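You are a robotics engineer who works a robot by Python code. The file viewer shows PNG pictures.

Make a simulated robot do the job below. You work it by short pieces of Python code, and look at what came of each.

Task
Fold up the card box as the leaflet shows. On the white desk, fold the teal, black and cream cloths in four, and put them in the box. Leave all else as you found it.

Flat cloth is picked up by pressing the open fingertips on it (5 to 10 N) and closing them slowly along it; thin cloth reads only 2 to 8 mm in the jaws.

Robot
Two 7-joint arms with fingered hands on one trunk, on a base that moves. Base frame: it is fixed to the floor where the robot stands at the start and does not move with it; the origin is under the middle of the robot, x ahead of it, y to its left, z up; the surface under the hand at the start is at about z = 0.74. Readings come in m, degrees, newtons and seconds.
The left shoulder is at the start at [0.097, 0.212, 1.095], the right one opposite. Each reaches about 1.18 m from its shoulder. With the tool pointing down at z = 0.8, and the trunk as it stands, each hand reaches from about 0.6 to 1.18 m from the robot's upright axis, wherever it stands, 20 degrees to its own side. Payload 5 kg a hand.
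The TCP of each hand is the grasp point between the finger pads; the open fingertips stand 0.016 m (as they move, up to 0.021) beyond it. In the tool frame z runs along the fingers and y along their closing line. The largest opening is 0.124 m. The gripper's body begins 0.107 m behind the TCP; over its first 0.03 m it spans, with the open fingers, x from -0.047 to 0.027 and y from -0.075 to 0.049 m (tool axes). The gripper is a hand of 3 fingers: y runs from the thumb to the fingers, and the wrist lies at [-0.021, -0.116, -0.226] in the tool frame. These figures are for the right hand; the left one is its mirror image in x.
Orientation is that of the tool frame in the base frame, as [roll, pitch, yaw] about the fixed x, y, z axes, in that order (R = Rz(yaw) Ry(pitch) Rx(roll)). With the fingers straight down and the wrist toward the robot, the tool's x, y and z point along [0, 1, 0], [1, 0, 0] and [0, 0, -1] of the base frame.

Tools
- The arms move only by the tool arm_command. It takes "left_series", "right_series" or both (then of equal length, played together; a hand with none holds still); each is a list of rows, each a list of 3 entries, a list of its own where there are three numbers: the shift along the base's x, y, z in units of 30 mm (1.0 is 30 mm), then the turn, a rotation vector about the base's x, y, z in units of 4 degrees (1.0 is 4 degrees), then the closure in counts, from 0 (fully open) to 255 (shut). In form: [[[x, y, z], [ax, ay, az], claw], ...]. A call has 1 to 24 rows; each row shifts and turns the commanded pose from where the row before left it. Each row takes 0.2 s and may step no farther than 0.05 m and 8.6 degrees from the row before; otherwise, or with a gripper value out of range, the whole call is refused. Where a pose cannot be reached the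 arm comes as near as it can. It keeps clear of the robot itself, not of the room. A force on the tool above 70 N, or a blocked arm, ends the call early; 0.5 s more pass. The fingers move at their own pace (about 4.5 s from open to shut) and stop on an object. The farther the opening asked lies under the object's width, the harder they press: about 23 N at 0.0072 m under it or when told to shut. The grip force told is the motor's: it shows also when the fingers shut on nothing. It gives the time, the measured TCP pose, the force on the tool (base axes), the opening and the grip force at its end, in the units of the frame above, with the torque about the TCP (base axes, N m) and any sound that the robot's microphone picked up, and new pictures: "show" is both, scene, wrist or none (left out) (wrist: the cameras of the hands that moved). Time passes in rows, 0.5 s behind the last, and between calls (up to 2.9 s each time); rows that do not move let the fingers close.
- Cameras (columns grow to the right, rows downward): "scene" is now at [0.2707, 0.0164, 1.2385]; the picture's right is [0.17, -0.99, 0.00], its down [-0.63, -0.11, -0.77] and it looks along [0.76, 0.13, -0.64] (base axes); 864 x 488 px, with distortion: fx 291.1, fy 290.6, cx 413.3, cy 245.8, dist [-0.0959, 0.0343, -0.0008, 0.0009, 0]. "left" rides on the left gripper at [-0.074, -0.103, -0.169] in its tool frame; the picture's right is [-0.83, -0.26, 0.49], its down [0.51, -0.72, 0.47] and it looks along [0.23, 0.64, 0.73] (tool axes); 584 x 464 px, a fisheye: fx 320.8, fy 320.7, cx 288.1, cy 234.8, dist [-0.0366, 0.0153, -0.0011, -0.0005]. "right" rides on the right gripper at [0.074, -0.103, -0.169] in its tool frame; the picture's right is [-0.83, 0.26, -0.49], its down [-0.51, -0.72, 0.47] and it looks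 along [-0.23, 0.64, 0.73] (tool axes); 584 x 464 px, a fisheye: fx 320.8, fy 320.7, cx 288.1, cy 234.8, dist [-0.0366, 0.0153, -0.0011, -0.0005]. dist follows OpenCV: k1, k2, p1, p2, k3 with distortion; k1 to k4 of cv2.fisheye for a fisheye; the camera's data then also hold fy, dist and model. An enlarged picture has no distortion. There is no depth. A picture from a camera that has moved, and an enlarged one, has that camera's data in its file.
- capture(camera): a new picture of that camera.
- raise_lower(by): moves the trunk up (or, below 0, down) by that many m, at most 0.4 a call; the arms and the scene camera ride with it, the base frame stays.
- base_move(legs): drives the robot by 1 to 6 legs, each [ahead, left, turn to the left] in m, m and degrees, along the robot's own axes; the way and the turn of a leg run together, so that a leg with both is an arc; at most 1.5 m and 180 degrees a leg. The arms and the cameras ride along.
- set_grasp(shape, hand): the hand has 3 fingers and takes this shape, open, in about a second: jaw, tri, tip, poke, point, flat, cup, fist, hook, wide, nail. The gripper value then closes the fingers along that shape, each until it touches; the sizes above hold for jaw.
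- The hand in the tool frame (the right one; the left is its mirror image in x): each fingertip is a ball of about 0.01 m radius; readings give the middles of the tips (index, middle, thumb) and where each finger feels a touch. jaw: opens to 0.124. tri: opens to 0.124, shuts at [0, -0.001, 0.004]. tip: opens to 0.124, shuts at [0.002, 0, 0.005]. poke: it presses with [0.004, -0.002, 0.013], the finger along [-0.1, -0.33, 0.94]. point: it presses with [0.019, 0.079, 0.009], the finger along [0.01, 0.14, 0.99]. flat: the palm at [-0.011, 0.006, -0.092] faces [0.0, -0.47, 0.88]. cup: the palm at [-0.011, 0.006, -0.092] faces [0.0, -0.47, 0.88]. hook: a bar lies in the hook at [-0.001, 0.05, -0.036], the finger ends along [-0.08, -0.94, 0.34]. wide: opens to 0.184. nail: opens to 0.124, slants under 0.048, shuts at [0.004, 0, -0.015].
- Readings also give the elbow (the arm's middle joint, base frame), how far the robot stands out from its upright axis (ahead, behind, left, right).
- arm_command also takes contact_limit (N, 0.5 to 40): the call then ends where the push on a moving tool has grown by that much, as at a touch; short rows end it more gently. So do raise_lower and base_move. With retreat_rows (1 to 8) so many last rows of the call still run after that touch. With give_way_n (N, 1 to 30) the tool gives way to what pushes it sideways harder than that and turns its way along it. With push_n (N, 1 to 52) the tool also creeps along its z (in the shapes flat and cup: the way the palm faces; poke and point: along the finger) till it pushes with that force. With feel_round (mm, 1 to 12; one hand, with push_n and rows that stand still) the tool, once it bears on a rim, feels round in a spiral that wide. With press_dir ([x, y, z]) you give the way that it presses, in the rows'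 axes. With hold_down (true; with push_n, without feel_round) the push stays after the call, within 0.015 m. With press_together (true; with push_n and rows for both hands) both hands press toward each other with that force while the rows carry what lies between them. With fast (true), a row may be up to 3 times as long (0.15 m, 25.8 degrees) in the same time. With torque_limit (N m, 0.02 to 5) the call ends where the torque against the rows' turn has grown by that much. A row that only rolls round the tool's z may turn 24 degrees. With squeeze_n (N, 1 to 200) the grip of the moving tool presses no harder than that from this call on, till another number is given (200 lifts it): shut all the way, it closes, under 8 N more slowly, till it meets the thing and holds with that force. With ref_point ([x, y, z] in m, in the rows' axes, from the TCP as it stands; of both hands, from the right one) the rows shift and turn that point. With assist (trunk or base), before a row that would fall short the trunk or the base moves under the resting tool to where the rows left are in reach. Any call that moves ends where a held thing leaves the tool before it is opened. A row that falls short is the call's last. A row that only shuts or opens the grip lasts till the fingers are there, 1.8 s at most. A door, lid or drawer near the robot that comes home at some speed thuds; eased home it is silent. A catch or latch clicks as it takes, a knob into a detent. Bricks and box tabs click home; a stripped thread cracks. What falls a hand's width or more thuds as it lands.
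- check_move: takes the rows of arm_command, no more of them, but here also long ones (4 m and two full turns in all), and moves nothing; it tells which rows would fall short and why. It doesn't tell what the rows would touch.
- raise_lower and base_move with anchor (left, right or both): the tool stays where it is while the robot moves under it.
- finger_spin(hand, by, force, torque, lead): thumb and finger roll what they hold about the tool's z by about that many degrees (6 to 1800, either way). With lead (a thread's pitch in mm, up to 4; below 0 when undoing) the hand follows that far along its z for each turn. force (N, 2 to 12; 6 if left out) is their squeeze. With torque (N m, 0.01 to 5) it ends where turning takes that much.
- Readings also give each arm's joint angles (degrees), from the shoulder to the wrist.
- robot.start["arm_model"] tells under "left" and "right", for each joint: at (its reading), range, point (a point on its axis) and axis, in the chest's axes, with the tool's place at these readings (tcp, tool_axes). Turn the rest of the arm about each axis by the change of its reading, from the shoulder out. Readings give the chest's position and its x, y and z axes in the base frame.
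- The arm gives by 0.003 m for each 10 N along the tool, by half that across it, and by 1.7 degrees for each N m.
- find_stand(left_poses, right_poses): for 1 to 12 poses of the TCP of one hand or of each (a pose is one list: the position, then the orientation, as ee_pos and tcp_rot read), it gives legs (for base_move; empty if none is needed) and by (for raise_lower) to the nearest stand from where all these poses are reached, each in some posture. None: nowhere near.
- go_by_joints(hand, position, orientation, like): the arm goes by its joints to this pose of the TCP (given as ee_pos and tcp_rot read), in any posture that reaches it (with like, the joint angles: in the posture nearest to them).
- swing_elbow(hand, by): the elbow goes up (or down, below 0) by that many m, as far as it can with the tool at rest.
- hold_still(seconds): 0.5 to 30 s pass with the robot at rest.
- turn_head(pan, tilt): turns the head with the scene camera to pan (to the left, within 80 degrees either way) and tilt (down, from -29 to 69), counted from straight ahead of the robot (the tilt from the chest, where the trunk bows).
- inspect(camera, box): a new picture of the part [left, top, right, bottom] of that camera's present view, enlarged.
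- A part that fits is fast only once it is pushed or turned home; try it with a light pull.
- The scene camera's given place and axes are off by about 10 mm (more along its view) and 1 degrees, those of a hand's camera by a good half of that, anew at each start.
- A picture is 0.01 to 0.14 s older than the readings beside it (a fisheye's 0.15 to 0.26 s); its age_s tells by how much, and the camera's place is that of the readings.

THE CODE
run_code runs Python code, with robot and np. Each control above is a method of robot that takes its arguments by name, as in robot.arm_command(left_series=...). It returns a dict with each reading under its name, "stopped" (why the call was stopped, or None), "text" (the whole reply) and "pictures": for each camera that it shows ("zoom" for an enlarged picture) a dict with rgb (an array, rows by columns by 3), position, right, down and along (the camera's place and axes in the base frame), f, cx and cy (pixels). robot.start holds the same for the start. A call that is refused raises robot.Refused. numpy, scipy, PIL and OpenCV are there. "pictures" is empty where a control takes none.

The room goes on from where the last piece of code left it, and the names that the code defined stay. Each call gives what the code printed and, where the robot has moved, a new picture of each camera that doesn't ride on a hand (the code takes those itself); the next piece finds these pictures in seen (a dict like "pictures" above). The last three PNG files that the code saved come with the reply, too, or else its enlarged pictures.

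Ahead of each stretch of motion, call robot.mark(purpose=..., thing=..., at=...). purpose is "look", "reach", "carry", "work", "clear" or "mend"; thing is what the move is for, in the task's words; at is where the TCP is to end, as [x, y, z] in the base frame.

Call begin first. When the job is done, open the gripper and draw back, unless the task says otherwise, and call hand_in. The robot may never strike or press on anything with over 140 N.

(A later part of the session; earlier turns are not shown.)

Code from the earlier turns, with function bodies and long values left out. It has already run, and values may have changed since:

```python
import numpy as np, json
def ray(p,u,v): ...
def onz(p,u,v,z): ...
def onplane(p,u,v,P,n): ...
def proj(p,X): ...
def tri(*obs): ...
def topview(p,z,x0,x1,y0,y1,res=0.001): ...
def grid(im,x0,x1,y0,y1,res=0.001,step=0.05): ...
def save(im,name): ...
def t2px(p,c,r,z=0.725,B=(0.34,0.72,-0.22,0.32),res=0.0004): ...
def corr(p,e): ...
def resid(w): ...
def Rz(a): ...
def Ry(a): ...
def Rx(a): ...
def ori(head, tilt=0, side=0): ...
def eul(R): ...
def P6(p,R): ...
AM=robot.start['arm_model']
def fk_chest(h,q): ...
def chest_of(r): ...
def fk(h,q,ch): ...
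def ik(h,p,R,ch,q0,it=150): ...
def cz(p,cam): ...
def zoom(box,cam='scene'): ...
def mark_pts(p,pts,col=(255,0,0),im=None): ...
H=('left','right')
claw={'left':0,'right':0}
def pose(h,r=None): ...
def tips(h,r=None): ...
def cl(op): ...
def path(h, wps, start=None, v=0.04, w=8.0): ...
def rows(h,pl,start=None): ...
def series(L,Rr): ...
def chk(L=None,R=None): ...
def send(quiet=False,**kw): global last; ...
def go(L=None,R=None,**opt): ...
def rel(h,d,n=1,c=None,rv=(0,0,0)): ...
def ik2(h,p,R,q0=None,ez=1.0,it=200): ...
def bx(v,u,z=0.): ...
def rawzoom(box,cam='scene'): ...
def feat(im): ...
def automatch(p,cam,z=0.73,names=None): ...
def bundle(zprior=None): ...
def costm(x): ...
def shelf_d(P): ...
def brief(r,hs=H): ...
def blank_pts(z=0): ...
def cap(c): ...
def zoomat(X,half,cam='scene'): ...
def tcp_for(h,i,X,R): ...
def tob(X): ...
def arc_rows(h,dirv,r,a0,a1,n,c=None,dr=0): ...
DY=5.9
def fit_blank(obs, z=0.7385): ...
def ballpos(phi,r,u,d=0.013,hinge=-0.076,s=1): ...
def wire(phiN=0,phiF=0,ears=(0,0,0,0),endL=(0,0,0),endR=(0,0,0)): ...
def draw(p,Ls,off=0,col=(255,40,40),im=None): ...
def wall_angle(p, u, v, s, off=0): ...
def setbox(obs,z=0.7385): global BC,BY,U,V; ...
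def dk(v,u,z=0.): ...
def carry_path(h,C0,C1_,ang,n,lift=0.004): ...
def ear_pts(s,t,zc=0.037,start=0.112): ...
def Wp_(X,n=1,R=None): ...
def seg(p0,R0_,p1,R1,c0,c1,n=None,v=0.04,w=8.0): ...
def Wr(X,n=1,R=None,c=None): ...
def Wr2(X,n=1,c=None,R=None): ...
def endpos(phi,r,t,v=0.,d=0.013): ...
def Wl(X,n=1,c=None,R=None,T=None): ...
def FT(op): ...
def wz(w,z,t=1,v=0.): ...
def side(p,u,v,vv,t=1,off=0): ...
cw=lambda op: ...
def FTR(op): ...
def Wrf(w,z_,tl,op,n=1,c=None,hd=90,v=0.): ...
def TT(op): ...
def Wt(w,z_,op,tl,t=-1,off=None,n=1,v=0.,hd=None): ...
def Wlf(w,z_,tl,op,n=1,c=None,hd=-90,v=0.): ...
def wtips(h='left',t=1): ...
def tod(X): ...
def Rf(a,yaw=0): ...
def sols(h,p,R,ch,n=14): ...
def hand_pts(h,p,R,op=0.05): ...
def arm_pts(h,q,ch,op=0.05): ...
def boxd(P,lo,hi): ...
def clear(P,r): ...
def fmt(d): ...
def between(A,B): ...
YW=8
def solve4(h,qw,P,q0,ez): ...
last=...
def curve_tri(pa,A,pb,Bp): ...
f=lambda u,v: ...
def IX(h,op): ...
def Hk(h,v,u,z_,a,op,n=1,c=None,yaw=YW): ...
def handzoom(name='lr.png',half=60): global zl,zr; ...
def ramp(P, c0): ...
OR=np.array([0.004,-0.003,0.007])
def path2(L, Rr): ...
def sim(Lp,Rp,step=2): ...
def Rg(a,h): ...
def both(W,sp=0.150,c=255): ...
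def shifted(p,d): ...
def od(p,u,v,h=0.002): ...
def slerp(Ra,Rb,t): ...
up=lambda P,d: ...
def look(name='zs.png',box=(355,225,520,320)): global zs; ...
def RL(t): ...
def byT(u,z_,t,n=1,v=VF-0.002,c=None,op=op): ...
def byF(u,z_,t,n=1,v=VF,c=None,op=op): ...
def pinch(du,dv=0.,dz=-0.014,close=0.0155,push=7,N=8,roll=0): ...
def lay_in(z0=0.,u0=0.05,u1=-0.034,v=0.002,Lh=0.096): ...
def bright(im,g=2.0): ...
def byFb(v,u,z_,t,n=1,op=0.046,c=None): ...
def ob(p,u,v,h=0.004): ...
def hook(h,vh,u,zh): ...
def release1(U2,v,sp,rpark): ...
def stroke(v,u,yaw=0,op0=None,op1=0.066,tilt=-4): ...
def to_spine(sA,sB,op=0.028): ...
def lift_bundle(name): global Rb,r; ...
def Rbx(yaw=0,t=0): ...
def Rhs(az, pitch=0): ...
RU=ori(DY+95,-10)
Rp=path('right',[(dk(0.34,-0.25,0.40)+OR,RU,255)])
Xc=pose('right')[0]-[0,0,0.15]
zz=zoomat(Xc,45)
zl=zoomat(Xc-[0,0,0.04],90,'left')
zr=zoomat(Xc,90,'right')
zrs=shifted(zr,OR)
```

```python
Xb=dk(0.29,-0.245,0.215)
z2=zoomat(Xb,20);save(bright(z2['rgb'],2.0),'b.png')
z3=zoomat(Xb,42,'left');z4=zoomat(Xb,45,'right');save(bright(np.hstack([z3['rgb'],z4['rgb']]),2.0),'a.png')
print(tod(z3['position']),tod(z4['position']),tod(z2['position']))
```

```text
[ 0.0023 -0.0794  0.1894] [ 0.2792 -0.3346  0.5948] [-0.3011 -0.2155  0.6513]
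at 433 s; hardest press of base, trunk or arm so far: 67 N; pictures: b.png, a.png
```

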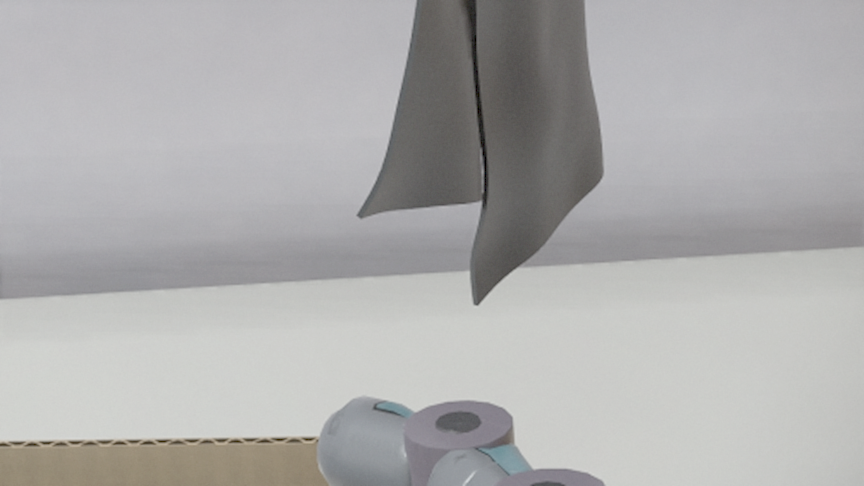

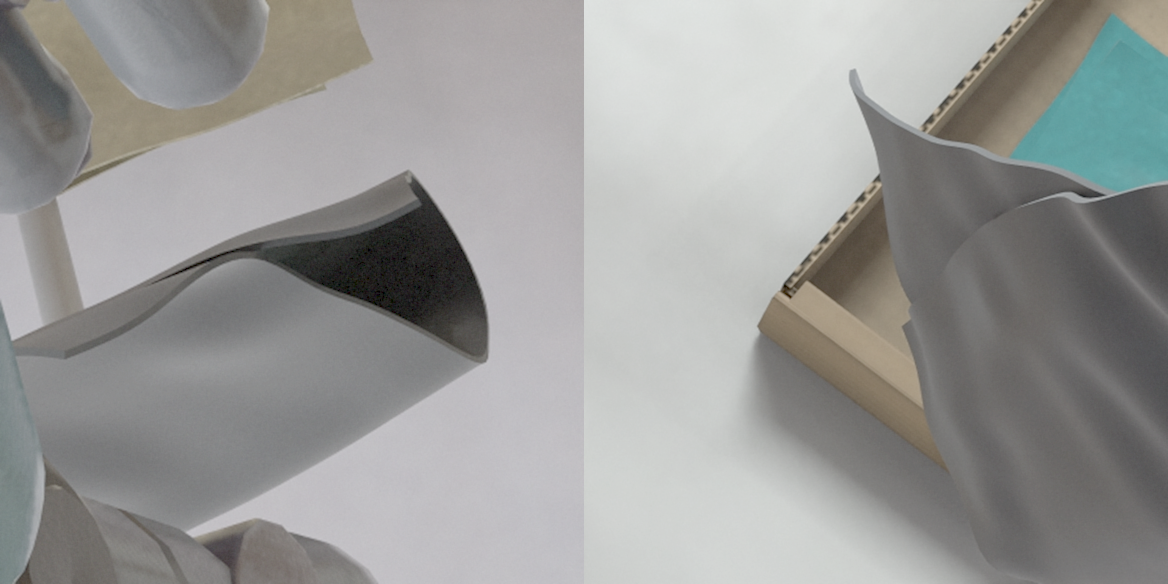

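```python
z4s=shifted(z4,OR)
for n,o in(('L2',((z2,360,216),(z3,65,355),(z4s,268,70))),('L2 s+l',((z2,360,216),(z3,65,355))),('L1',((z2,476,305),(z3,420,203),(z4s,318,327))),('L1 s+l',((z2,476,305),(z3,420,203)))):
    X,e=tri(*o);print(n,tod(X).round(4),e)
print('L2 hem');curve_tri(z2,[(380,175),(398,110),(408,50)],z4s,[(268,70),(285,100),(335,135),(385,148),(460,167),(520,193)])
print('L2 bottom');curve_tri(z2,[(385,211),(420,207),(470,203)],z3,[(65,355),(125,327),(190,280),(245,255),(320,290),(400,320)])
print('L1 hem');curve_tri(z2,[(471,270),(479,235),(484,190),(480,130)],z3,[(420,203),(340,232),(260,250),(200,262),(155,282)])
print([tod(x).round(4) for x in tips('left')])
```

```text
L2 [ 0.2549 -0.2263  0.2467] [0.0021, 0.0025, 0.0025]
L2 s+l [ 0.2583 -0.2284  0.2457] [0.0011, 0.0011]
L1 [ 0.2931 -0.2507  0.1942] [0.0026, 0.0029, 0.0026]
L1 s+l [ 0.297  -0.2532  0.1927] [0.0017, 0.0017]
L2 hem
   (380, 175) [284.  98.] [ 0.2597 -0.2306  0.2551] [0.0013, 0.0013]
   (398, 110) [284.  98.] [ 0.2604 -0.2347  0.2689] [0.0012, 0.0012]
   (408, 50) [284.  98.] [ 0.2611 -0.2378  0.281 ] [0.0005, 0.0005]
L2 bottom
   (385, 211) [ 82. 347.] [ 0.2633 -0.2326  0.2437] [0.0, 0.0]
   (420, 207) [139. 317.] [ 0.2737 -0.24    0.2366] [0.0001, 0.0001]
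   (470, 203) [343. 299.] [ 0.3118 -0.2521  0.2095] [0.0, 0.0]
L1 hem
   (471, 270) [306. 240.] [ 0.2875 -0.2505  0.2104] [0.0, 0.0]
   (479, 235) [256. 251.] [ 0.2883 -0.2523  0.2185] [0.0, 0.0]
   (484, 190) [187. 268.] [ 0.2879 -0.2536  0.2296] [0.0, 0.0]
   (480, 130) [155. 282.] [ 0.295  -0.2554  0.2372] [0.0023, 0.0023]
[array([ 0.1907, -0.2244,  0.2105]), array([ 0.1983, -0.225 ,  0.2337]), array([ 0.192 , -0.1535,  0.2189])]
at 433 s; hardest press of base, trunk or arm so far: 67 N; pictures: none, as the robot has not moved
```

```python
RW=Rhs(-10,-15);PT=dk(0.266,-0.2385,0.260)
Lp=path('left',[(PT-RW[:,2]*0.04,RW,cl(0.036),3),(PT,RW,cl(0.036),3)])
sim(Lp,None,1)
robot.mark(purpose='mend',thing='black cloth: take a single corner',at=list(PT))
r=go(Lp,None)
z2=zoomat(PT,22);z3=zoomat(PT,55,'left');z4=zoomat(PT,50,'right')
save(bright(z2['rgb'],1.8),'b.png');save(bright(np.hstack([z3['rgb'],z4['rgb']]),1.8),'a.png')
```

```text
{} between 0.123 margin 17 {'left': [105.0, 49.0, -97.0, 117.0, -10.0, -27.0, 10.0], 'right': [123.0, 13.0, -82.0, 51.0, 113.0, -88.0, -61.0]}
t 434.6 stopped: None
left [0.5928, 0.103, 0.9969] [-179.6, -74.9, -4.5] F [-0.3, -1.4, 0.6] op 0.0347 g 0.0 elb [0.2082, 0.6238, 1.1809] q [106.6, 49.1, -100.0, 116.7, -12.0, -27.0, 13.1]
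at 435 s; hardest press of base, trunk or arm so far: 67 N; pictures: scene, b.png, a.png
```

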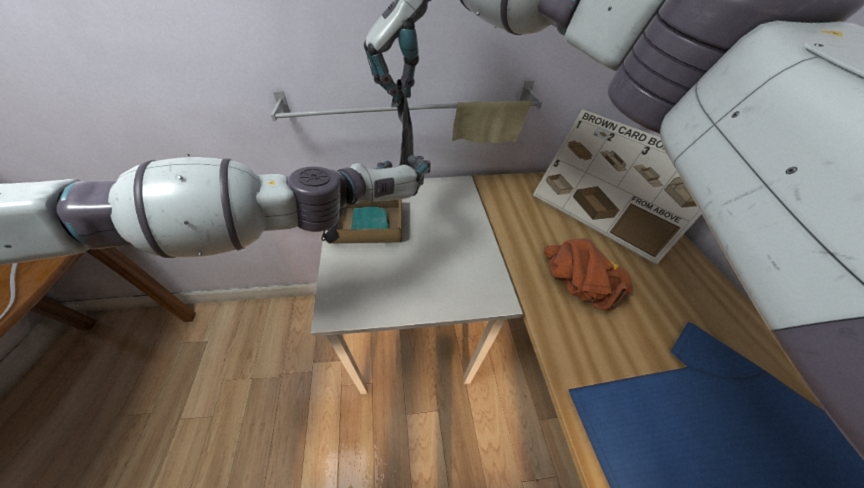

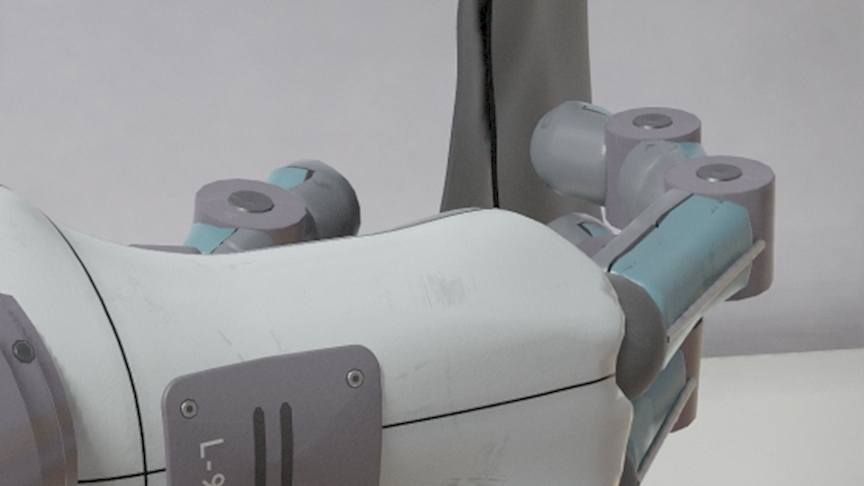

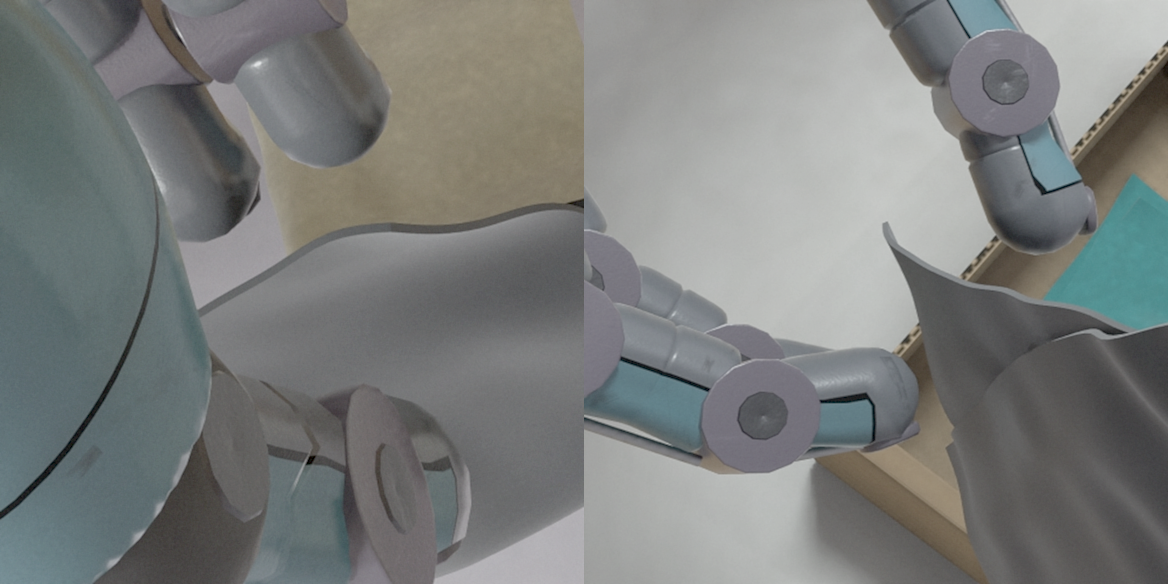

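```python
r=send(left_series=rel('left',-RW[:,2]*0.002,3,cl(0.018))+rel('left',[0,0,0],5,255),squeeze_n=15)
z2=zoomat(PT,22);z3=zoomat(PT,55,'left');z4=zoomat(PT,50,'right')
save(bright(z2['rgb'],1.8),'b.png');save(bright(np.hstack([z3['rgb'],z4['rgb']]),1.8),'a.png')
```

```text
t 438.4 stopped: None
left [0.5911, 0.1028, 0.9969] [-179.2, -74.9, -4.9] F [0.1, -1.5, 0.5] op 0.0 g 14.8 elb [0.2071, 0.6238, 1.1809] q [106.6, 49.1, -100.0, 116.9, -12.0, -27.2, 13.0]
   left_mean force : [0.0, -1.43, 0.42]
   right_mean force : [-0.33, -0.31, -0.27]
at 438 s; hardest press of base, trunk or arm so far: 67 N; pictures: scene, b.png, a.png
```

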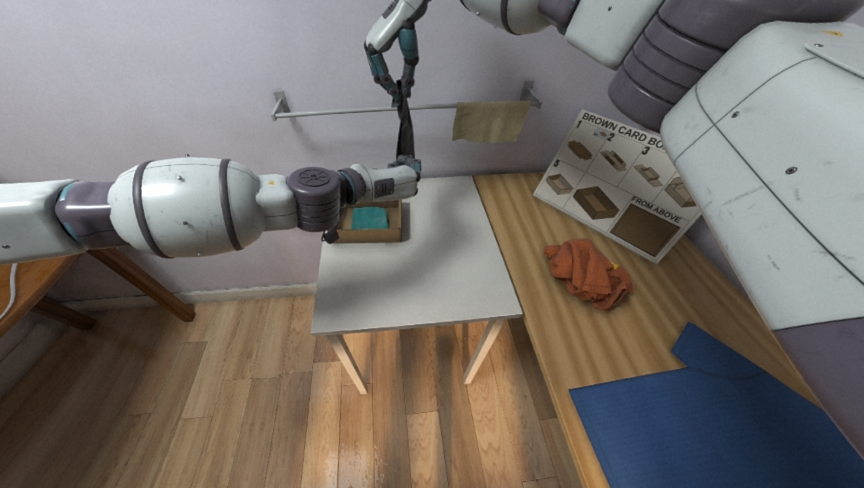

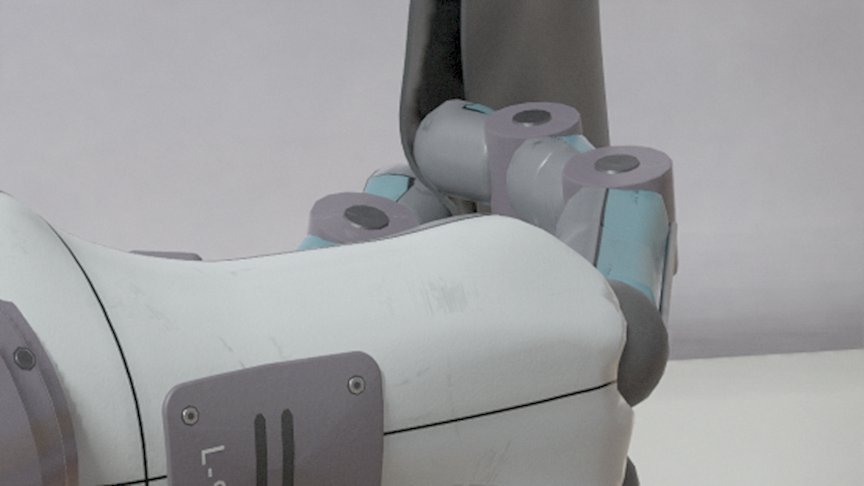

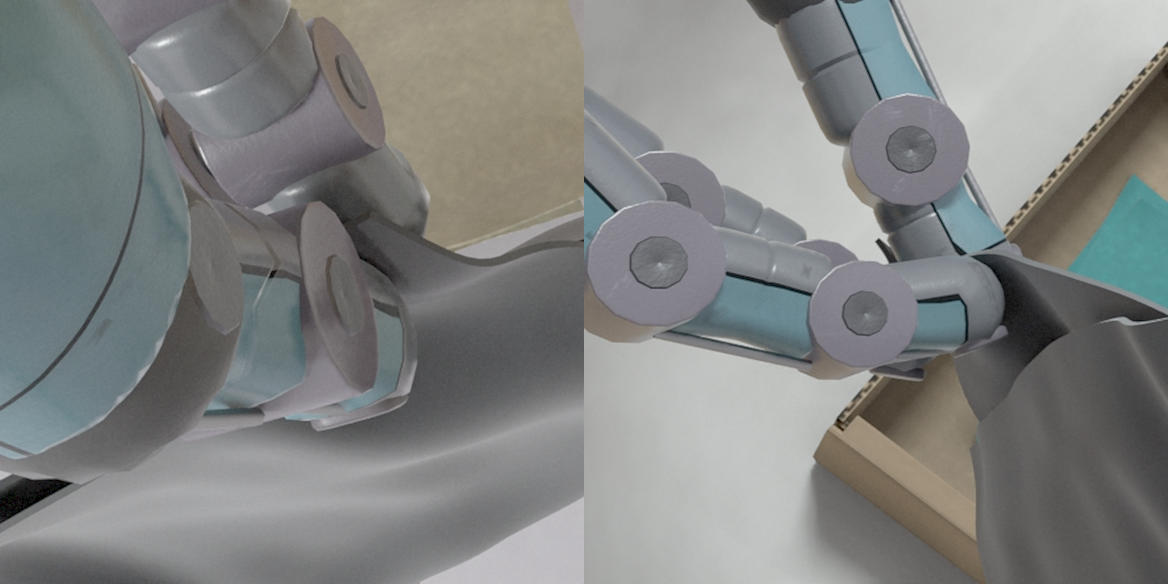

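```python
import inspect as _i
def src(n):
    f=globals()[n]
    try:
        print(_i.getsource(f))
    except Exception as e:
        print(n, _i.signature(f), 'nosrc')
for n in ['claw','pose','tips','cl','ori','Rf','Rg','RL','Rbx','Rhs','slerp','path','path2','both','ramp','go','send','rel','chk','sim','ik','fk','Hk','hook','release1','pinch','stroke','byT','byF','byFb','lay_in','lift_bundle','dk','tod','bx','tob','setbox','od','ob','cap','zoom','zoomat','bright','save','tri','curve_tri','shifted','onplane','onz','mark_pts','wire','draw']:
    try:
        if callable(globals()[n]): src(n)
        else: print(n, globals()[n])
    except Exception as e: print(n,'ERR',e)
```

```text
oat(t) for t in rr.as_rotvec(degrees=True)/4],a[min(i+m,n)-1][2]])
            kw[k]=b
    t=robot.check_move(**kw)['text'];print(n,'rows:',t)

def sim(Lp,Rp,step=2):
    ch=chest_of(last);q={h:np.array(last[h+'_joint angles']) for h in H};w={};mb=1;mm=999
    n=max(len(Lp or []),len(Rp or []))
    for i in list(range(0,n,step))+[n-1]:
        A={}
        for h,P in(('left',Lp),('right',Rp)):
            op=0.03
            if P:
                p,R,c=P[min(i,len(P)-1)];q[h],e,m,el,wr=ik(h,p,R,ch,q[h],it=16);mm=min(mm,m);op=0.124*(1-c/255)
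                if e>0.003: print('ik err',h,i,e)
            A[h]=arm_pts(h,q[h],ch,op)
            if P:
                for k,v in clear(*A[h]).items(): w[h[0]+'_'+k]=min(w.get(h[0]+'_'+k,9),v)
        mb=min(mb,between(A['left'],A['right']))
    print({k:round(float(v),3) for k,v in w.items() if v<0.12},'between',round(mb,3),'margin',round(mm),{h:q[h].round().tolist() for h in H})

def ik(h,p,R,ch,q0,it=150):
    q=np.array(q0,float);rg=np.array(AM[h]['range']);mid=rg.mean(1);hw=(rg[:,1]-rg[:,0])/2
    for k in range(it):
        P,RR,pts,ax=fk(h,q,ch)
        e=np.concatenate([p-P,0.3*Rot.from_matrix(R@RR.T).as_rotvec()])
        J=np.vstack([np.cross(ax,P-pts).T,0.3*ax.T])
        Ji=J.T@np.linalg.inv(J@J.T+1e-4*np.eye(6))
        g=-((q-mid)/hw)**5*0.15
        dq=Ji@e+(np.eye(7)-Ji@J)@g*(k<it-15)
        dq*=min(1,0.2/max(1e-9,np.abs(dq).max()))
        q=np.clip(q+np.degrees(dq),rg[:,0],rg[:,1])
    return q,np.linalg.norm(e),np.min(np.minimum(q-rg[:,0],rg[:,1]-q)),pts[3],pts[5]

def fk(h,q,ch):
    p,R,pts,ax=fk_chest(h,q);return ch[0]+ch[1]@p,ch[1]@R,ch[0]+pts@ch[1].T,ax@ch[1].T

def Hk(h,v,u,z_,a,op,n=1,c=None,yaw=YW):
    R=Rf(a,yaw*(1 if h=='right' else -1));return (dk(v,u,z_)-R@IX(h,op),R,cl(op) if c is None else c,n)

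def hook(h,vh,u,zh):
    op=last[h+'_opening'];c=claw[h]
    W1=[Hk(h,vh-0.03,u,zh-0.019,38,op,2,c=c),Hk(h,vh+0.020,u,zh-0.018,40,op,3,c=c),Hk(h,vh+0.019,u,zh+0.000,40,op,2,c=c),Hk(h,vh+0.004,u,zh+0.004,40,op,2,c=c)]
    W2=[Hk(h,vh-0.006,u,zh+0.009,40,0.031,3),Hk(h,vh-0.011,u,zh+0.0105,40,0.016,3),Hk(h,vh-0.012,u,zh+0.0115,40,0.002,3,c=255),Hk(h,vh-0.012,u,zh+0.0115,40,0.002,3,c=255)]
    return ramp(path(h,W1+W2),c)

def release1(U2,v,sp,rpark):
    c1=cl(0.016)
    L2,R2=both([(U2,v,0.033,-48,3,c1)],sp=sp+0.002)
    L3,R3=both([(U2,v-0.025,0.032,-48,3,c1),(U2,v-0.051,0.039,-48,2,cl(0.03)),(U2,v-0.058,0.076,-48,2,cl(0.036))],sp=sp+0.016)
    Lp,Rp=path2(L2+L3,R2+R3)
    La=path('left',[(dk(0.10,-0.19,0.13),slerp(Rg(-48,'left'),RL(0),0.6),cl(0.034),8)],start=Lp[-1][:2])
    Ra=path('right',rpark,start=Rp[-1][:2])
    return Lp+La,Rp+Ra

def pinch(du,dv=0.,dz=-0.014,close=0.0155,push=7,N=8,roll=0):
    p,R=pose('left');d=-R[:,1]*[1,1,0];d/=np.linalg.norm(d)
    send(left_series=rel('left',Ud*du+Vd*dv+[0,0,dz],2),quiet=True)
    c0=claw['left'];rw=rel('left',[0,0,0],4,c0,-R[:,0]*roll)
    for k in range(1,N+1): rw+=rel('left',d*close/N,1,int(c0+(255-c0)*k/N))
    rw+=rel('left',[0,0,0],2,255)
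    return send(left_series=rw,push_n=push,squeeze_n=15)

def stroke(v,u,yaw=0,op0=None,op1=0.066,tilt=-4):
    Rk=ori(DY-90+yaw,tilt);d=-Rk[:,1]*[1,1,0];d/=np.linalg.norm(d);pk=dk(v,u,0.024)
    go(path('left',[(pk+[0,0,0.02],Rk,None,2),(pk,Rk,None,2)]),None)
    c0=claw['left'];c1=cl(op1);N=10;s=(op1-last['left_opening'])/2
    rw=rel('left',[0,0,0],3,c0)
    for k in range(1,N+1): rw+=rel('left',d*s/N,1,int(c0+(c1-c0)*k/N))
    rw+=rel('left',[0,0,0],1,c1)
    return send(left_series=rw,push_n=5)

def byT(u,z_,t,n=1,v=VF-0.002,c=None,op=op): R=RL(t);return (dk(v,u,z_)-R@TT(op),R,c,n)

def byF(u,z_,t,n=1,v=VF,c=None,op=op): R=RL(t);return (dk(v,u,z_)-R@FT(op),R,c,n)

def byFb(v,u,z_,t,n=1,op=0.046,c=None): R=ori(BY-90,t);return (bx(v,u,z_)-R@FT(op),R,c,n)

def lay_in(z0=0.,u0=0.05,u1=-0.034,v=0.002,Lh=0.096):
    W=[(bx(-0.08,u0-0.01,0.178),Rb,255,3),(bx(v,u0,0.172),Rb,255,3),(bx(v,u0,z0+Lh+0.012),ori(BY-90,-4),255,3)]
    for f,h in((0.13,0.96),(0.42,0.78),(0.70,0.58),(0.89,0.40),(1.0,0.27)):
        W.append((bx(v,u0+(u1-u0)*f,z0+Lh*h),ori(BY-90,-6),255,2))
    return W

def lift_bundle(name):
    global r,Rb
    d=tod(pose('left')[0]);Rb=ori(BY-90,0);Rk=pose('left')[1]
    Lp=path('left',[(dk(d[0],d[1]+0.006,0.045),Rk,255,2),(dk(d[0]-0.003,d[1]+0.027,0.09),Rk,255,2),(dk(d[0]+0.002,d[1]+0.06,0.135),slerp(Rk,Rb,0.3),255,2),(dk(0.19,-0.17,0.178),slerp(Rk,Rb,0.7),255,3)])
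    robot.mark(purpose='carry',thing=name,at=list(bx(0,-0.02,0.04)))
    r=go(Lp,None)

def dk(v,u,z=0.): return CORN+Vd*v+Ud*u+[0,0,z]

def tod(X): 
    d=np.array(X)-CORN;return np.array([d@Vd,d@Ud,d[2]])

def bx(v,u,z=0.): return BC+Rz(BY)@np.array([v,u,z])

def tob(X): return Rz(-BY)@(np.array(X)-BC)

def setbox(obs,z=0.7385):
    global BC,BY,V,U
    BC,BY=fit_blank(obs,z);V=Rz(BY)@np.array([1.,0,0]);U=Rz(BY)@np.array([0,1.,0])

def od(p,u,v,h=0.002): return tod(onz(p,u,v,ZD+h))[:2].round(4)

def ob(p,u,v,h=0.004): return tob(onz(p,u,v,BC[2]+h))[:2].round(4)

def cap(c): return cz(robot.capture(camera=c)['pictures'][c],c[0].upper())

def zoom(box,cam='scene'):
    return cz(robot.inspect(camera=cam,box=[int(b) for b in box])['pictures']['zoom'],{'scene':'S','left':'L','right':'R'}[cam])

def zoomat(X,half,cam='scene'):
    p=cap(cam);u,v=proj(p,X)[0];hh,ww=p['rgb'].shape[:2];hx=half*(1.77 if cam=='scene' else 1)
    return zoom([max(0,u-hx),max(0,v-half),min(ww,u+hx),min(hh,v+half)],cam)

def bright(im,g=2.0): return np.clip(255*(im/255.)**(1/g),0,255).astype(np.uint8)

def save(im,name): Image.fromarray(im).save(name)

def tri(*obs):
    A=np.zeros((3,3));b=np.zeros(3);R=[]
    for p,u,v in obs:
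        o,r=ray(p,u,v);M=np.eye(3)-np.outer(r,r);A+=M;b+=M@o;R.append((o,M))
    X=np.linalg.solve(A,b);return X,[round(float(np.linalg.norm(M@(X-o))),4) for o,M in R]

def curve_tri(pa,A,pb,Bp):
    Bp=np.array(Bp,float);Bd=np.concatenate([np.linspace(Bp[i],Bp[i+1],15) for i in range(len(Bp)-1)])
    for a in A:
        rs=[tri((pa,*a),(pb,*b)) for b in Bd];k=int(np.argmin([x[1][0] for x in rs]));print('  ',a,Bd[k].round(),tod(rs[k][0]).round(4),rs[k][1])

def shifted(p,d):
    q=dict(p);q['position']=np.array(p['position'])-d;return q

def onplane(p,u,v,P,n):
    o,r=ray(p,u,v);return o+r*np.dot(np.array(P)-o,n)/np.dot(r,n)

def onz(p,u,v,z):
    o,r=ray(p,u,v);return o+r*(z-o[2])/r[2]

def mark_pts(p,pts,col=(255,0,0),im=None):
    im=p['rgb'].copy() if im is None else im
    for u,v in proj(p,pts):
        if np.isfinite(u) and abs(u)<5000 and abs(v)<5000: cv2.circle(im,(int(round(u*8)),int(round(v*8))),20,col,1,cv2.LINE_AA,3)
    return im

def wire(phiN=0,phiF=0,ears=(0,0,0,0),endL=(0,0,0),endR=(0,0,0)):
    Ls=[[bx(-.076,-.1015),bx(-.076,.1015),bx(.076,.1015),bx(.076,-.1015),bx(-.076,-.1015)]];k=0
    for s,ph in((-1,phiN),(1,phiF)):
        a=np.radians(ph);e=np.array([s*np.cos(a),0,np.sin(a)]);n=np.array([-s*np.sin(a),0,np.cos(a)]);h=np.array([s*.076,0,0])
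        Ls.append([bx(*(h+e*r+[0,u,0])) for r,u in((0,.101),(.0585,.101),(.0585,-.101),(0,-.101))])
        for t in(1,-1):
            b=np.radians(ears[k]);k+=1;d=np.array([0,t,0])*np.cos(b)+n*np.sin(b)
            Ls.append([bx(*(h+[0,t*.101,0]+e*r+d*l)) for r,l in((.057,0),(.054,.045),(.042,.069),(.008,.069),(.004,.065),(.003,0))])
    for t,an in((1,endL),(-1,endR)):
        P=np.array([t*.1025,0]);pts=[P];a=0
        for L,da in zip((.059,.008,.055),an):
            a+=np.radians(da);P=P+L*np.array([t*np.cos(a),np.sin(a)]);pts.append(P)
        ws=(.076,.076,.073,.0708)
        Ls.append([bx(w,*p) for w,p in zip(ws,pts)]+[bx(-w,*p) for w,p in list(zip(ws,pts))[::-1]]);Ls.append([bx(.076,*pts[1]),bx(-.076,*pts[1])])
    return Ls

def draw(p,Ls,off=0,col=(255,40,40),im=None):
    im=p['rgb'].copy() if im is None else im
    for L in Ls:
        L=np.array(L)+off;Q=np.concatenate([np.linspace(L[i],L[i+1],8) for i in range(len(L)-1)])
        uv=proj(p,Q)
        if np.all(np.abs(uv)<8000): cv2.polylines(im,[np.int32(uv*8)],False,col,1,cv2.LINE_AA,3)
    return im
at 438 s; hardest press of base, trunk or arm so far: 67 N; pictures: none, as the robot has not moved
```

```python
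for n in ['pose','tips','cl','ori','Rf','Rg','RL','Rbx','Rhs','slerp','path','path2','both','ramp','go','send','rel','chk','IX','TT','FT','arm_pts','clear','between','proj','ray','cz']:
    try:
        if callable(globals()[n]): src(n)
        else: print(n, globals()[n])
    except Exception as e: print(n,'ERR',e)
print(claw,YW)
S=cap('scene');Lc=cap('left');Rc=cap('right')
save(bright(S['rgb'],1.5),'s.png');save(bright(Lc['rgb'],1.6),'l.png');save(bright(Rc['rgb'],1.6),'r.png')
```

```text
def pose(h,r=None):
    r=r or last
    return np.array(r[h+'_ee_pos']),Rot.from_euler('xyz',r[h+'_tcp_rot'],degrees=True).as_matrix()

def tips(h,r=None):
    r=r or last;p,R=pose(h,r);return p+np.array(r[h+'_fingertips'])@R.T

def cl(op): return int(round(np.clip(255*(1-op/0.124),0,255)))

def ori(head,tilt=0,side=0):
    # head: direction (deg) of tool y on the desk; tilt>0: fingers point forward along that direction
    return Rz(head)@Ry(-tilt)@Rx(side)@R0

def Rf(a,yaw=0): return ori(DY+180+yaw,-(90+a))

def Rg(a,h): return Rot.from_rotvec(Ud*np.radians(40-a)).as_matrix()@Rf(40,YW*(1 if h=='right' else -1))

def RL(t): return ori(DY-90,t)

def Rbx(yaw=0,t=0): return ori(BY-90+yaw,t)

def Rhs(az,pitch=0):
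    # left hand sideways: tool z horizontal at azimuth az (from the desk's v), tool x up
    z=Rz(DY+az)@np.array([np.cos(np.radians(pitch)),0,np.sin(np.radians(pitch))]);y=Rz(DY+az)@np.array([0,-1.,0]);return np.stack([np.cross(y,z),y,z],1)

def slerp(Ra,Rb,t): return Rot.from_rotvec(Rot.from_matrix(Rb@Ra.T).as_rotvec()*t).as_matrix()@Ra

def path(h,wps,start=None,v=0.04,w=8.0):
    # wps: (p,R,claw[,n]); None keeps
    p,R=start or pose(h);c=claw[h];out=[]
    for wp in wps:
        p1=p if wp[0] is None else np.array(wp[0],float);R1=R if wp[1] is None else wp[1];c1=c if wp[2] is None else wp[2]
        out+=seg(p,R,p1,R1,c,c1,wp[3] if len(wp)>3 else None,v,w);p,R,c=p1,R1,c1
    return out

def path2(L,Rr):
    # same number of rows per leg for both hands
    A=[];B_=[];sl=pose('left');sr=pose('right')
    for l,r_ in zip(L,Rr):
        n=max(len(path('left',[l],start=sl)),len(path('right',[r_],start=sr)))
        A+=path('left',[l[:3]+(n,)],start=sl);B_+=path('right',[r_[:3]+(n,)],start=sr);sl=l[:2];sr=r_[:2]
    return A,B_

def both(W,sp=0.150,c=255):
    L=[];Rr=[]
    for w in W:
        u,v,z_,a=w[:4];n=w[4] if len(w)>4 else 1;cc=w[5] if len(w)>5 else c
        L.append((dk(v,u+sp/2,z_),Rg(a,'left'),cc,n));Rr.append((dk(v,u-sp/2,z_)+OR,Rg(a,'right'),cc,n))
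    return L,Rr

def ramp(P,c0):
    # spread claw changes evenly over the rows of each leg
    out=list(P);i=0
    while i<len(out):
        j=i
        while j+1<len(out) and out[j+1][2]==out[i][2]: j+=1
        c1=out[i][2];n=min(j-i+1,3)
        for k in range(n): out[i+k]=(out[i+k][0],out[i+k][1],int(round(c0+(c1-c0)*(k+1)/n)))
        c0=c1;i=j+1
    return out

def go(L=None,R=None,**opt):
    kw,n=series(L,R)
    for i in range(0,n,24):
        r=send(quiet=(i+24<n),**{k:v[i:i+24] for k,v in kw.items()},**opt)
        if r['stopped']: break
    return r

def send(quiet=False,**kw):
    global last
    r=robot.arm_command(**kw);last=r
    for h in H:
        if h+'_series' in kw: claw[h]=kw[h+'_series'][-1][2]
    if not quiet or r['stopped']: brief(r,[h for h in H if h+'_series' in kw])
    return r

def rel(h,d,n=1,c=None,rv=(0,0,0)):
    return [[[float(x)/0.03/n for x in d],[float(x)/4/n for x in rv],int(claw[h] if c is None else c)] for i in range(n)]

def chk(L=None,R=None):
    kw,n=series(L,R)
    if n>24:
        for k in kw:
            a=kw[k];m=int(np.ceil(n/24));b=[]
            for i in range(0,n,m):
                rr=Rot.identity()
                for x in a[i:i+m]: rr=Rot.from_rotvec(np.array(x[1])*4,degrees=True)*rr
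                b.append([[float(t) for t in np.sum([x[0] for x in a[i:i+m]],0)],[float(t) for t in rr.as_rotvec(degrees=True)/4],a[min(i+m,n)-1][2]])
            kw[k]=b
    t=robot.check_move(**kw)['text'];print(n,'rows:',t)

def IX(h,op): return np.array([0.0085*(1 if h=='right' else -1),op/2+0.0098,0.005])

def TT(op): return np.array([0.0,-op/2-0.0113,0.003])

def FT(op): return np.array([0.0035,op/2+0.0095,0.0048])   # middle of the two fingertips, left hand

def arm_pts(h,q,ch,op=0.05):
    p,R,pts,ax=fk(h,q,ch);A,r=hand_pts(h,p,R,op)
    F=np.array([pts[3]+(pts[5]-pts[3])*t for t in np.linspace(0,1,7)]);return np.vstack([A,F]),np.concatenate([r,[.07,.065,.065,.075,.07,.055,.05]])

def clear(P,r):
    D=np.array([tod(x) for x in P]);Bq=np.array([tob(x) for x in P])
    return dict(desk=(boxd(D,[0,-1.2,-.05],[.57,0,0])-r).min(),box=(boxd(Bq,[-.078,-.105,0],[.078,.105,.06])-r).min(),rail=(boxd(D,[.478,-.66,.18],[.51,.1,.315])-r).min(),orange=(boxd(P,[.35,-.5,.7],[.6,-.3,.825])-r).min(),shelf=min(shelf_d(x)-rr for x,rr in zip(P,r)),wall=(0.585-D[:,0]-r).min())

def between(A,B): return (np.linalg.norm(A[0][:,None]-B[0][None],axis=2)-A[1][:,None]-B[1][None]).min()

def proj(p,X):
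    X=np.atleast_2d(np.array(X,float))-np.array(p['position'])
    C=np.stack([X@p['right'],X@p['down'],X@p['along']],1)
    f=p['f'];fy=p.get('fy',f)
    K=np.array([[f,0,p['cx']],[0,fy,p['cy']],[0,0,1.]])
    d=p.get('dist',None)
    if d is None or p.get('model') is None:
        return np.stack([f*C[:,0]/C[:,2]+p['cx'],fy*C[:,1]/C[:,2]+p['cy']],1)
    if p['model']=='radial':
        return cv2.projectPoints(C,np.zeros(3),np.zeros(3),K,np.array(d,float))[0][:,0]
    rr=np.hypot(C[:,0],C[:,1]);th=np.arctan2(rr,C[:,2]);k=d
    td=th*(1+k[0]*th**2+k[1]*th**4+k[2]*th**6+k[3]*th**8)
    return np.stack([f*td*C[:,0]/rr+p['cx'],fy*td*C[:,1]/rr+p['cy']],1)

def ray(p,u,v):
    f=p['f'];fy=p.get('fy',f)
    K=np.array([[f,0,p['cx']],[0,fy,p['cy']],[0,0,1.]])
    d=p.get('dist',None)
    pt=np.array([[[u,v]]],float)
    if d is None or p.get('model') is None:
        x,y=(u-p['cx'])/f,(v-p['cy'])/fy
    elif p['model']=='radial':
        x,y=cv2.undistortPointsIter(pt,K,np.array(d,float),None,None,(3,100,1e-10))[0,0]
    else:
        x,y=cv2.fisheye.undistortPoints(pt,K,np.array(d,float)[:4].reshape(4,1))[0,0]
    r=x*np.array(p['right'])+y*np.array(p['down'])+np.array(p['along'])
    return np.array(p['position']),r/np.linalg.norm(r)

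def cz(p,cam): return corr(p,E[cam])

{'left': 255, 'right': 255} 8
at 438 s; hardest press of base, trunk or arm so far: 67 N; pictures: s.png, l.png, r.png
```

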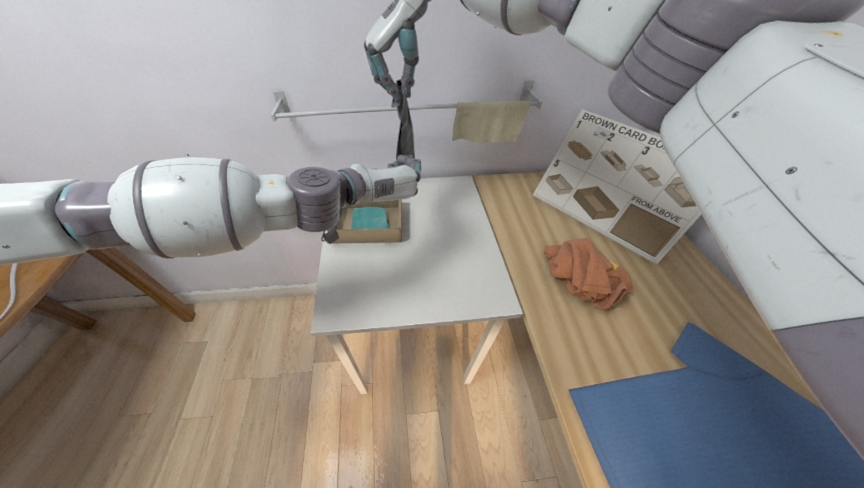

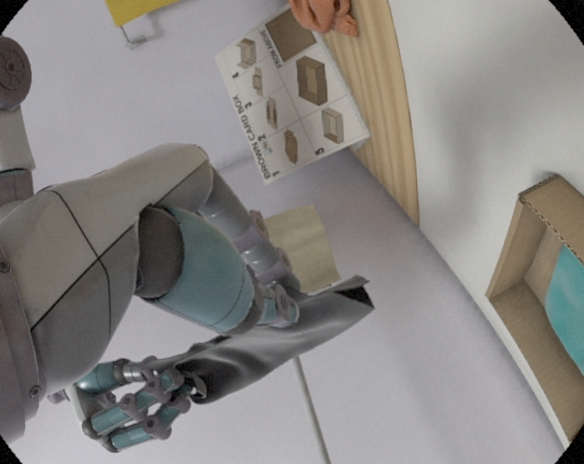

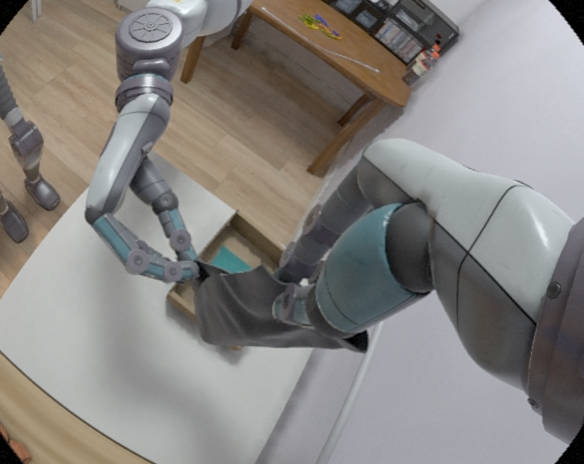

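```python
Z=zoom([340,55,480,215]);save(bright(Z['rgb'],2.0),'z1.png')
Z=zoom([160,240,400,430],'left');save(bright(Z['rgb'],2.0),'z2.png')
Z=zoom([160,220,400,400],'right');save(bright(Z['rgb'],2.0),'z3.png')
print(last['text'])
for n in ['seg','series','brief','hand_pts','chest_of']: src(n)
```

```text
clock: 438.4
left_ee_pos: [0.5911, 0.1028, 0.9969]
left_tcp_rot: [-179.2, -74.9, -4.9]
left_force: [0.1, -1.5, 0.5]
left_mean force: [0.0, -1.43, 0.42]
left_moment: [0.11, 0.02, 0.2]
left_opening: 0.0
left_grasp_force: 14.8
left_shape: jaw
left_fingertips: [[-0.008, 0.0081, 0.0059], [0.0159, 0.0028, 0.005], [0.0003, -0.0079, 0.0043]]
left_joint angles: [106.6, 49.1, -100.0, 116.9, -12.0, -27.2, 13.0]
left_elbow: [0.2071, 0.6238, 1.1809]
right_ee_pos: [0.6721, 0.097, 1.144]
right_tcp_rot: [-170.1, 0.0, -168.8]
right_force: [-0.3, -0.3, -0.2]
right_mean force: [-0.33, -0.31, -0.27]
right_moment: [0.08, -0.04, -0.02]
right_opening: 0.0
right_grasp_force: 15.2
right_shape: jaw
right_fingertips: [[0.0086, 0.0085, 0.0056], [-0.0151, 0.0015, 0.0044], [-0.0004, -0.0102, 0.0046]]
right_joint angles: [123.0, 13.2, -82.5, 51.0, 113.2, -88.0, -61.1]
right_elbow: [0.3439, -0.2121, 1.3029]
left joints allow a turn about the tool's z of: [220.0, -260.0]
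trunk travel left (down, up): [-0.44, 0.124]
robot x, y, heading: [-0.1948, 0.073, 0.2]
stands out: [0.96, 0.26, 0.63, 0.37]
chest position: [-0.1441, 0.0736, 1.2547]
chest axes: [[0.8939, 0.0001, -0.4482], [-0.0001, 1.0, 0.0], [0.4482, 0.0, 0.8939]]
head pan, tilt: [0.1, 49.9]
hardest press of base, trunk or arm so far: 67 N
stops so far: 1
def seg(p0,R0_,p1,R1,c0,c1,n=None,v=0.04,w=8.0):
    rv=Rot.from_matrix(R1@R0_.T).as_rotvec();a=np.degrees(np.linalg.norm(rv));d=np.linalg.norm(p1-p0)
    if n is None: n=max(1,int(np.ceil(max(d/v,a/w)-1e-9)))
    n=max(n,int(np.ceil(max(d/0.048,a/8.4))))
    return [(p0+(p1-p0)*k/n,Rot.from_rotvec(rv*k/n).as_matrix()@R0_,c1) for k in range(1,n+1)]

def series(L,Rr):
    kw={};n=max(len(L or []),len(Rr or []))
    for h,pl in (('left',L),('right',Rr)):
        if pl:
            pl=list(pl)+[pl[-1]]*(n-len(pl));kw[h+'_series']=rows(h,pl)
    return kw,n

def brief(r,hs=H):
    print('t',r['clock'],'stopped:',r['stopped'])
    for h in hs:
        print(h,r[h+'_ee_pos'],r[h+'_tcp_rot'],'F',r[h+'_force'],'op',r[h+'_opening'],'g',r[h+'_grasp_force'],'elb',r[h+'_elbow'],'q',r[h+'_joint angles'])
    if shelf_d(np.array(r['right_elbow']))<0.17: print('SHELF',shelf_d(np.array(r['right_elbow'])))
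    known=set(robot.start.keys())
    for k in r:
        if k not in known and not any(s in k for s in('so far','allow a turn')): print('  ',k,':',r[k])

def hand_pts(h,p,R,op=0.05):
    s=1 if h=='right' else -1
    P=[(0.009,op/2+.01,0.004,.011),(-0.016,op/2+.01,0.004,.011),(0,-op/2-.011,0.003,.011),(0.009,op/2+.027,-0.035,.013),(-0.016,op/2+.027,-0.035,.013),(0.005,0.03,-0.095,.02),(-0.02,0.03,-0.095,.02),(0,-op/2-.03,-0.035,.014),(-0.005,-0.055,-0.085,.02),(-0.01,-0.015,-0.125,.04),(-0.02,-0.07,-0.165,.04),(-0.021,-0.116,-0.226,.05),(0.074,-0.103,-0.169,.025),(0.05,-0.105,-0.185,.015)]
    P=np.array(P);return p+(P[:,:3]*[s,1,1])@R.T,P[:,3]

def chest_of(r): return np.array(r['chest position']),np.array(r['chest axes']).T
at 438 s; hardest press of base, trunk or arm so far: 67 N; pictures: z1.png, z2.png, z3.png
```

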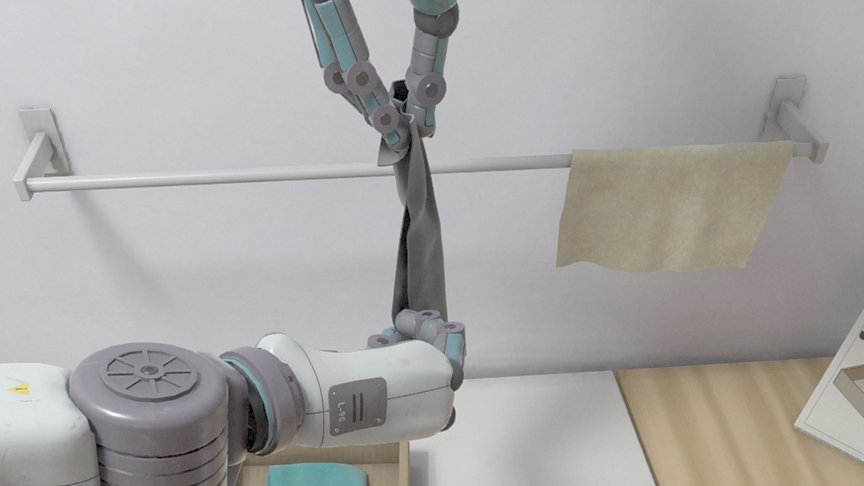

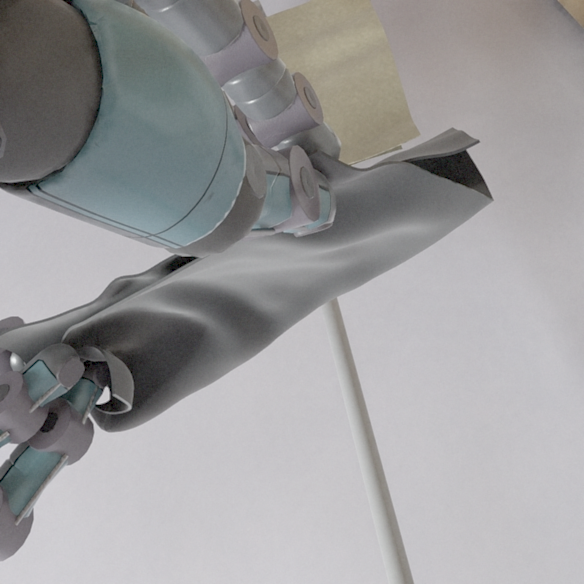

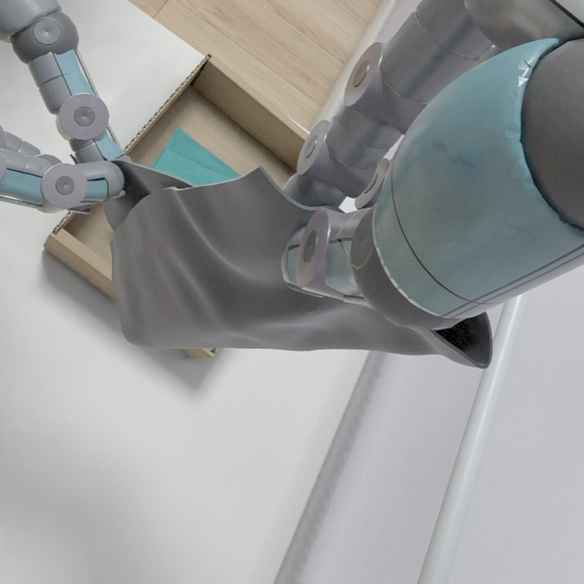

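```python
def Rhr(az,pitch=0):
    z=Rz(DY+az)@np.array([np.cos(np.radians(pitch)),0,np.sin(np.radians(pitch))]);y=Rz(DY+az)@np.array([0,1.,0]);return np.stack([np.cross(y,z),y,z],1)
def trace(h,P,step=2):
    ch=chest_of(last);q=np.array(last[h+'_joint angles'])
    for i in list(range(0,len(P),step))+[len(P)-1]:
        q,e,m,el,wr=ik(h,P[i][0],P[i][1],ch,q,it=16);print(i,q.round(),round(e,4),round(m),el.round(2))
for h in H: print(h,AM[h]['range'])
RA=Rf(-30,-20);RB=Rf(-50,-65)
pl,Rl=pose('left');pr,Rr_=pose('right')
LA=[(dk(0.258,-0.20,0.30),slerp(Rl,RA,0.5),255,6),(dk(0.255,-0.19,0.365),RA,255,6),(dk(0.255,-0.19,0.385),slerp(RA,RB,0.25),255,4),(dk(0.27,-0.20,0.40),RB,255,8)]
RA_=[(dk(0.30,-0.305,0.385),slerp(Rr_,Rhr(10,-20),0.15),255,6),(dk(0.245,-0.32,0.345),slerp(Rr_,Rhr(10,-20),0.35),255,6),(dk(0.23,-0.32,0.33),slerp(Rr_,Rhr(10,-20),0.45),cl(0.04),4),(dk(0.10,-0.30,0.27),Rhr(10,-20),cl(0.04),8)]
Lp,Rp=path2(LA,RA_)
sim(Lp,Rp);trace('left',Lp);trace('right',Rp);chk(Lp,Rp)
```

```text
left [[-66.0, 170.0], [-23.0, 147.0], [-147.0, 147.0], [2.0, 144.0], [-164.0, 164.0], [-115.0, 115.0], [-172.0, 172.0]]
right [[-66.0, 170.0], [-23.0, 147.0], [-147.0, 147.0], [2.0, 144.0], [-164.0, 164.0], [-115.0, 115.0], [-172.0, 172.0]]
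ik err left 6 0.10553373570665413
ik err left 8 0.21411666072777327
ik err left 10 0.26165462683977486
ik err left 12 0.18642701830817937
ik err left 14 0.014600178348576236
{'r_shelf': 0.068} between 0.004 margin 0 {'left': [150.0, 29.0, -123.0, 91.0, -60.0, 74.0, -9.0], 'right': [80.0, 62.0, -71.0, 135.0, 29.0, -23.0, -36.0]}
0 [ 115.   49. -108.  117.   -4.  -24.    5.] 0.0 27 [0.21 0.62 1.23]
2 [ 134.   45. -125.  117.   10.  -18.   -7.] 0.0 22 [0.22 0.6  1.33]
4 [ 151.   36. -142.  116.   19.  -11.  -14.] 0.0 5 [0.22 0.55 1.45]
6 [ 163.   23. -147.  116.   28.   -3.  -21.] 0.1055 0 [0.2  0.46 1.55]
8 [ 170.   10. -147.  117.   20.    6.  -15.] 0.2141 0 [0.18 0.35 1.61]
10 [ 170.    3. -147.  116.   -1.   13.    2.] 0.2617 0 [0.18 0.29 1.61]
12 [ 170.    7. -147.  113.  -36.   22.   26.] 0.1864 0 [0.18 0.32 1.61]
14 [ 168.   19. -147.  108.  -59.   36.   35.] 0.0146 0 [0.18 0.42 1.59]
16 [ 164.   24. -142.  106.  -60.   45.   26.] 0.0 5 [0.19 0.46 1.56]
18 [ 160.   27. -135.  102.  -60.   54.   16.] 0.0 10 [0.21 0.48 1.53]
20 [ 156.   29. -130.   98.  -60.   62.    5.] 0.0 14 [0.22 0.49 1.5 ]
22 [ 152.   29. -126.   94.  -59.   69.   -5.] 0.0 18 [0.24 0.49 1.48]
23 [ 150.   29. -123.   91.  -60.   74.   -9.] 0.0 20 [0.24 0.49 1.47]
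0 [122.  16. -82.  56. 112. -86. -60.] 0.0 29 [ 0.34 -0.24  1.3 ]
2 [121.  22. -81.  65. 110. -82. -59.] 0.0 33 [ 0.33 -0.28  1.29]
4 [120.  26. -80.  72. 109. -79. -58.] 0.0 36 [ 0.32 -0.32  1.28]
6 [118.  31. -80.  80. 106. -75. -58.] 0.0 40 [ 0.3  -0.35  1.27]
8 [117.  35. -79.  88. 103. -70. -57.] 0.0 45 [ 0.28 -0.39  1.25]
10 [115.  40. -79.  95. 100. -65. -56.] 0.0 49 [ 0.27 -0.42  1.24]
12 [113.  43. -78. 100.  96. -61. -56.] 0.0 44 [ 0.25 -0.44  1.23]
14 [111.  45. -78. 104.  94. -57. -56.] 0.0 40 [ 0.24 -0.45  1.22]
16 [108.  48. -78. 111.  87. -51. -54.] 0.0 33 [ 0.22 -0.47  1.2 ]
18 [104.  54. -78. 120.  75. -41. -51.] 0.0 24 [ 0.18 -0.5   1.19]
20 [ 98.  58. -78. 127.  60. -33. -46.] 0.0 17 [ 0.14 -0.52  1.16]
22 [ 87.  61. -74. 133.  40. -26. -39.] 0.0 11 [ 0.11 -0.54  1.13]
23 [ 80.  62. -71. 135.  29. -23. -36.] 0.0 9 [ 0.08 -0.54  1.1 ]
24 rows: left hand would fall short: row 23, 24 (row 23: joint 7 at its end (1 is at the shoulder); short by 0.002 m and 3.0 degrees; another posture of the arm reaches the last pose; with assist the robot looks for a place from which the rows are in reach)
left fingertips at the last pose, as now bent (base frame): [[0.598, 0.148, 1.127], [0.579, 0.132, 1.131], [0.597, 0.134, 1.138]]
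right fingertips at the last pose, as now bent (base frame): [[0.434, 0.033, 0.996], [0.442, 0.028, 1.019], [0.44, 0.016, 1.005]]
at 438 s; hardest press of base, trunk or arm so far: 67 N; pictures: scene
```

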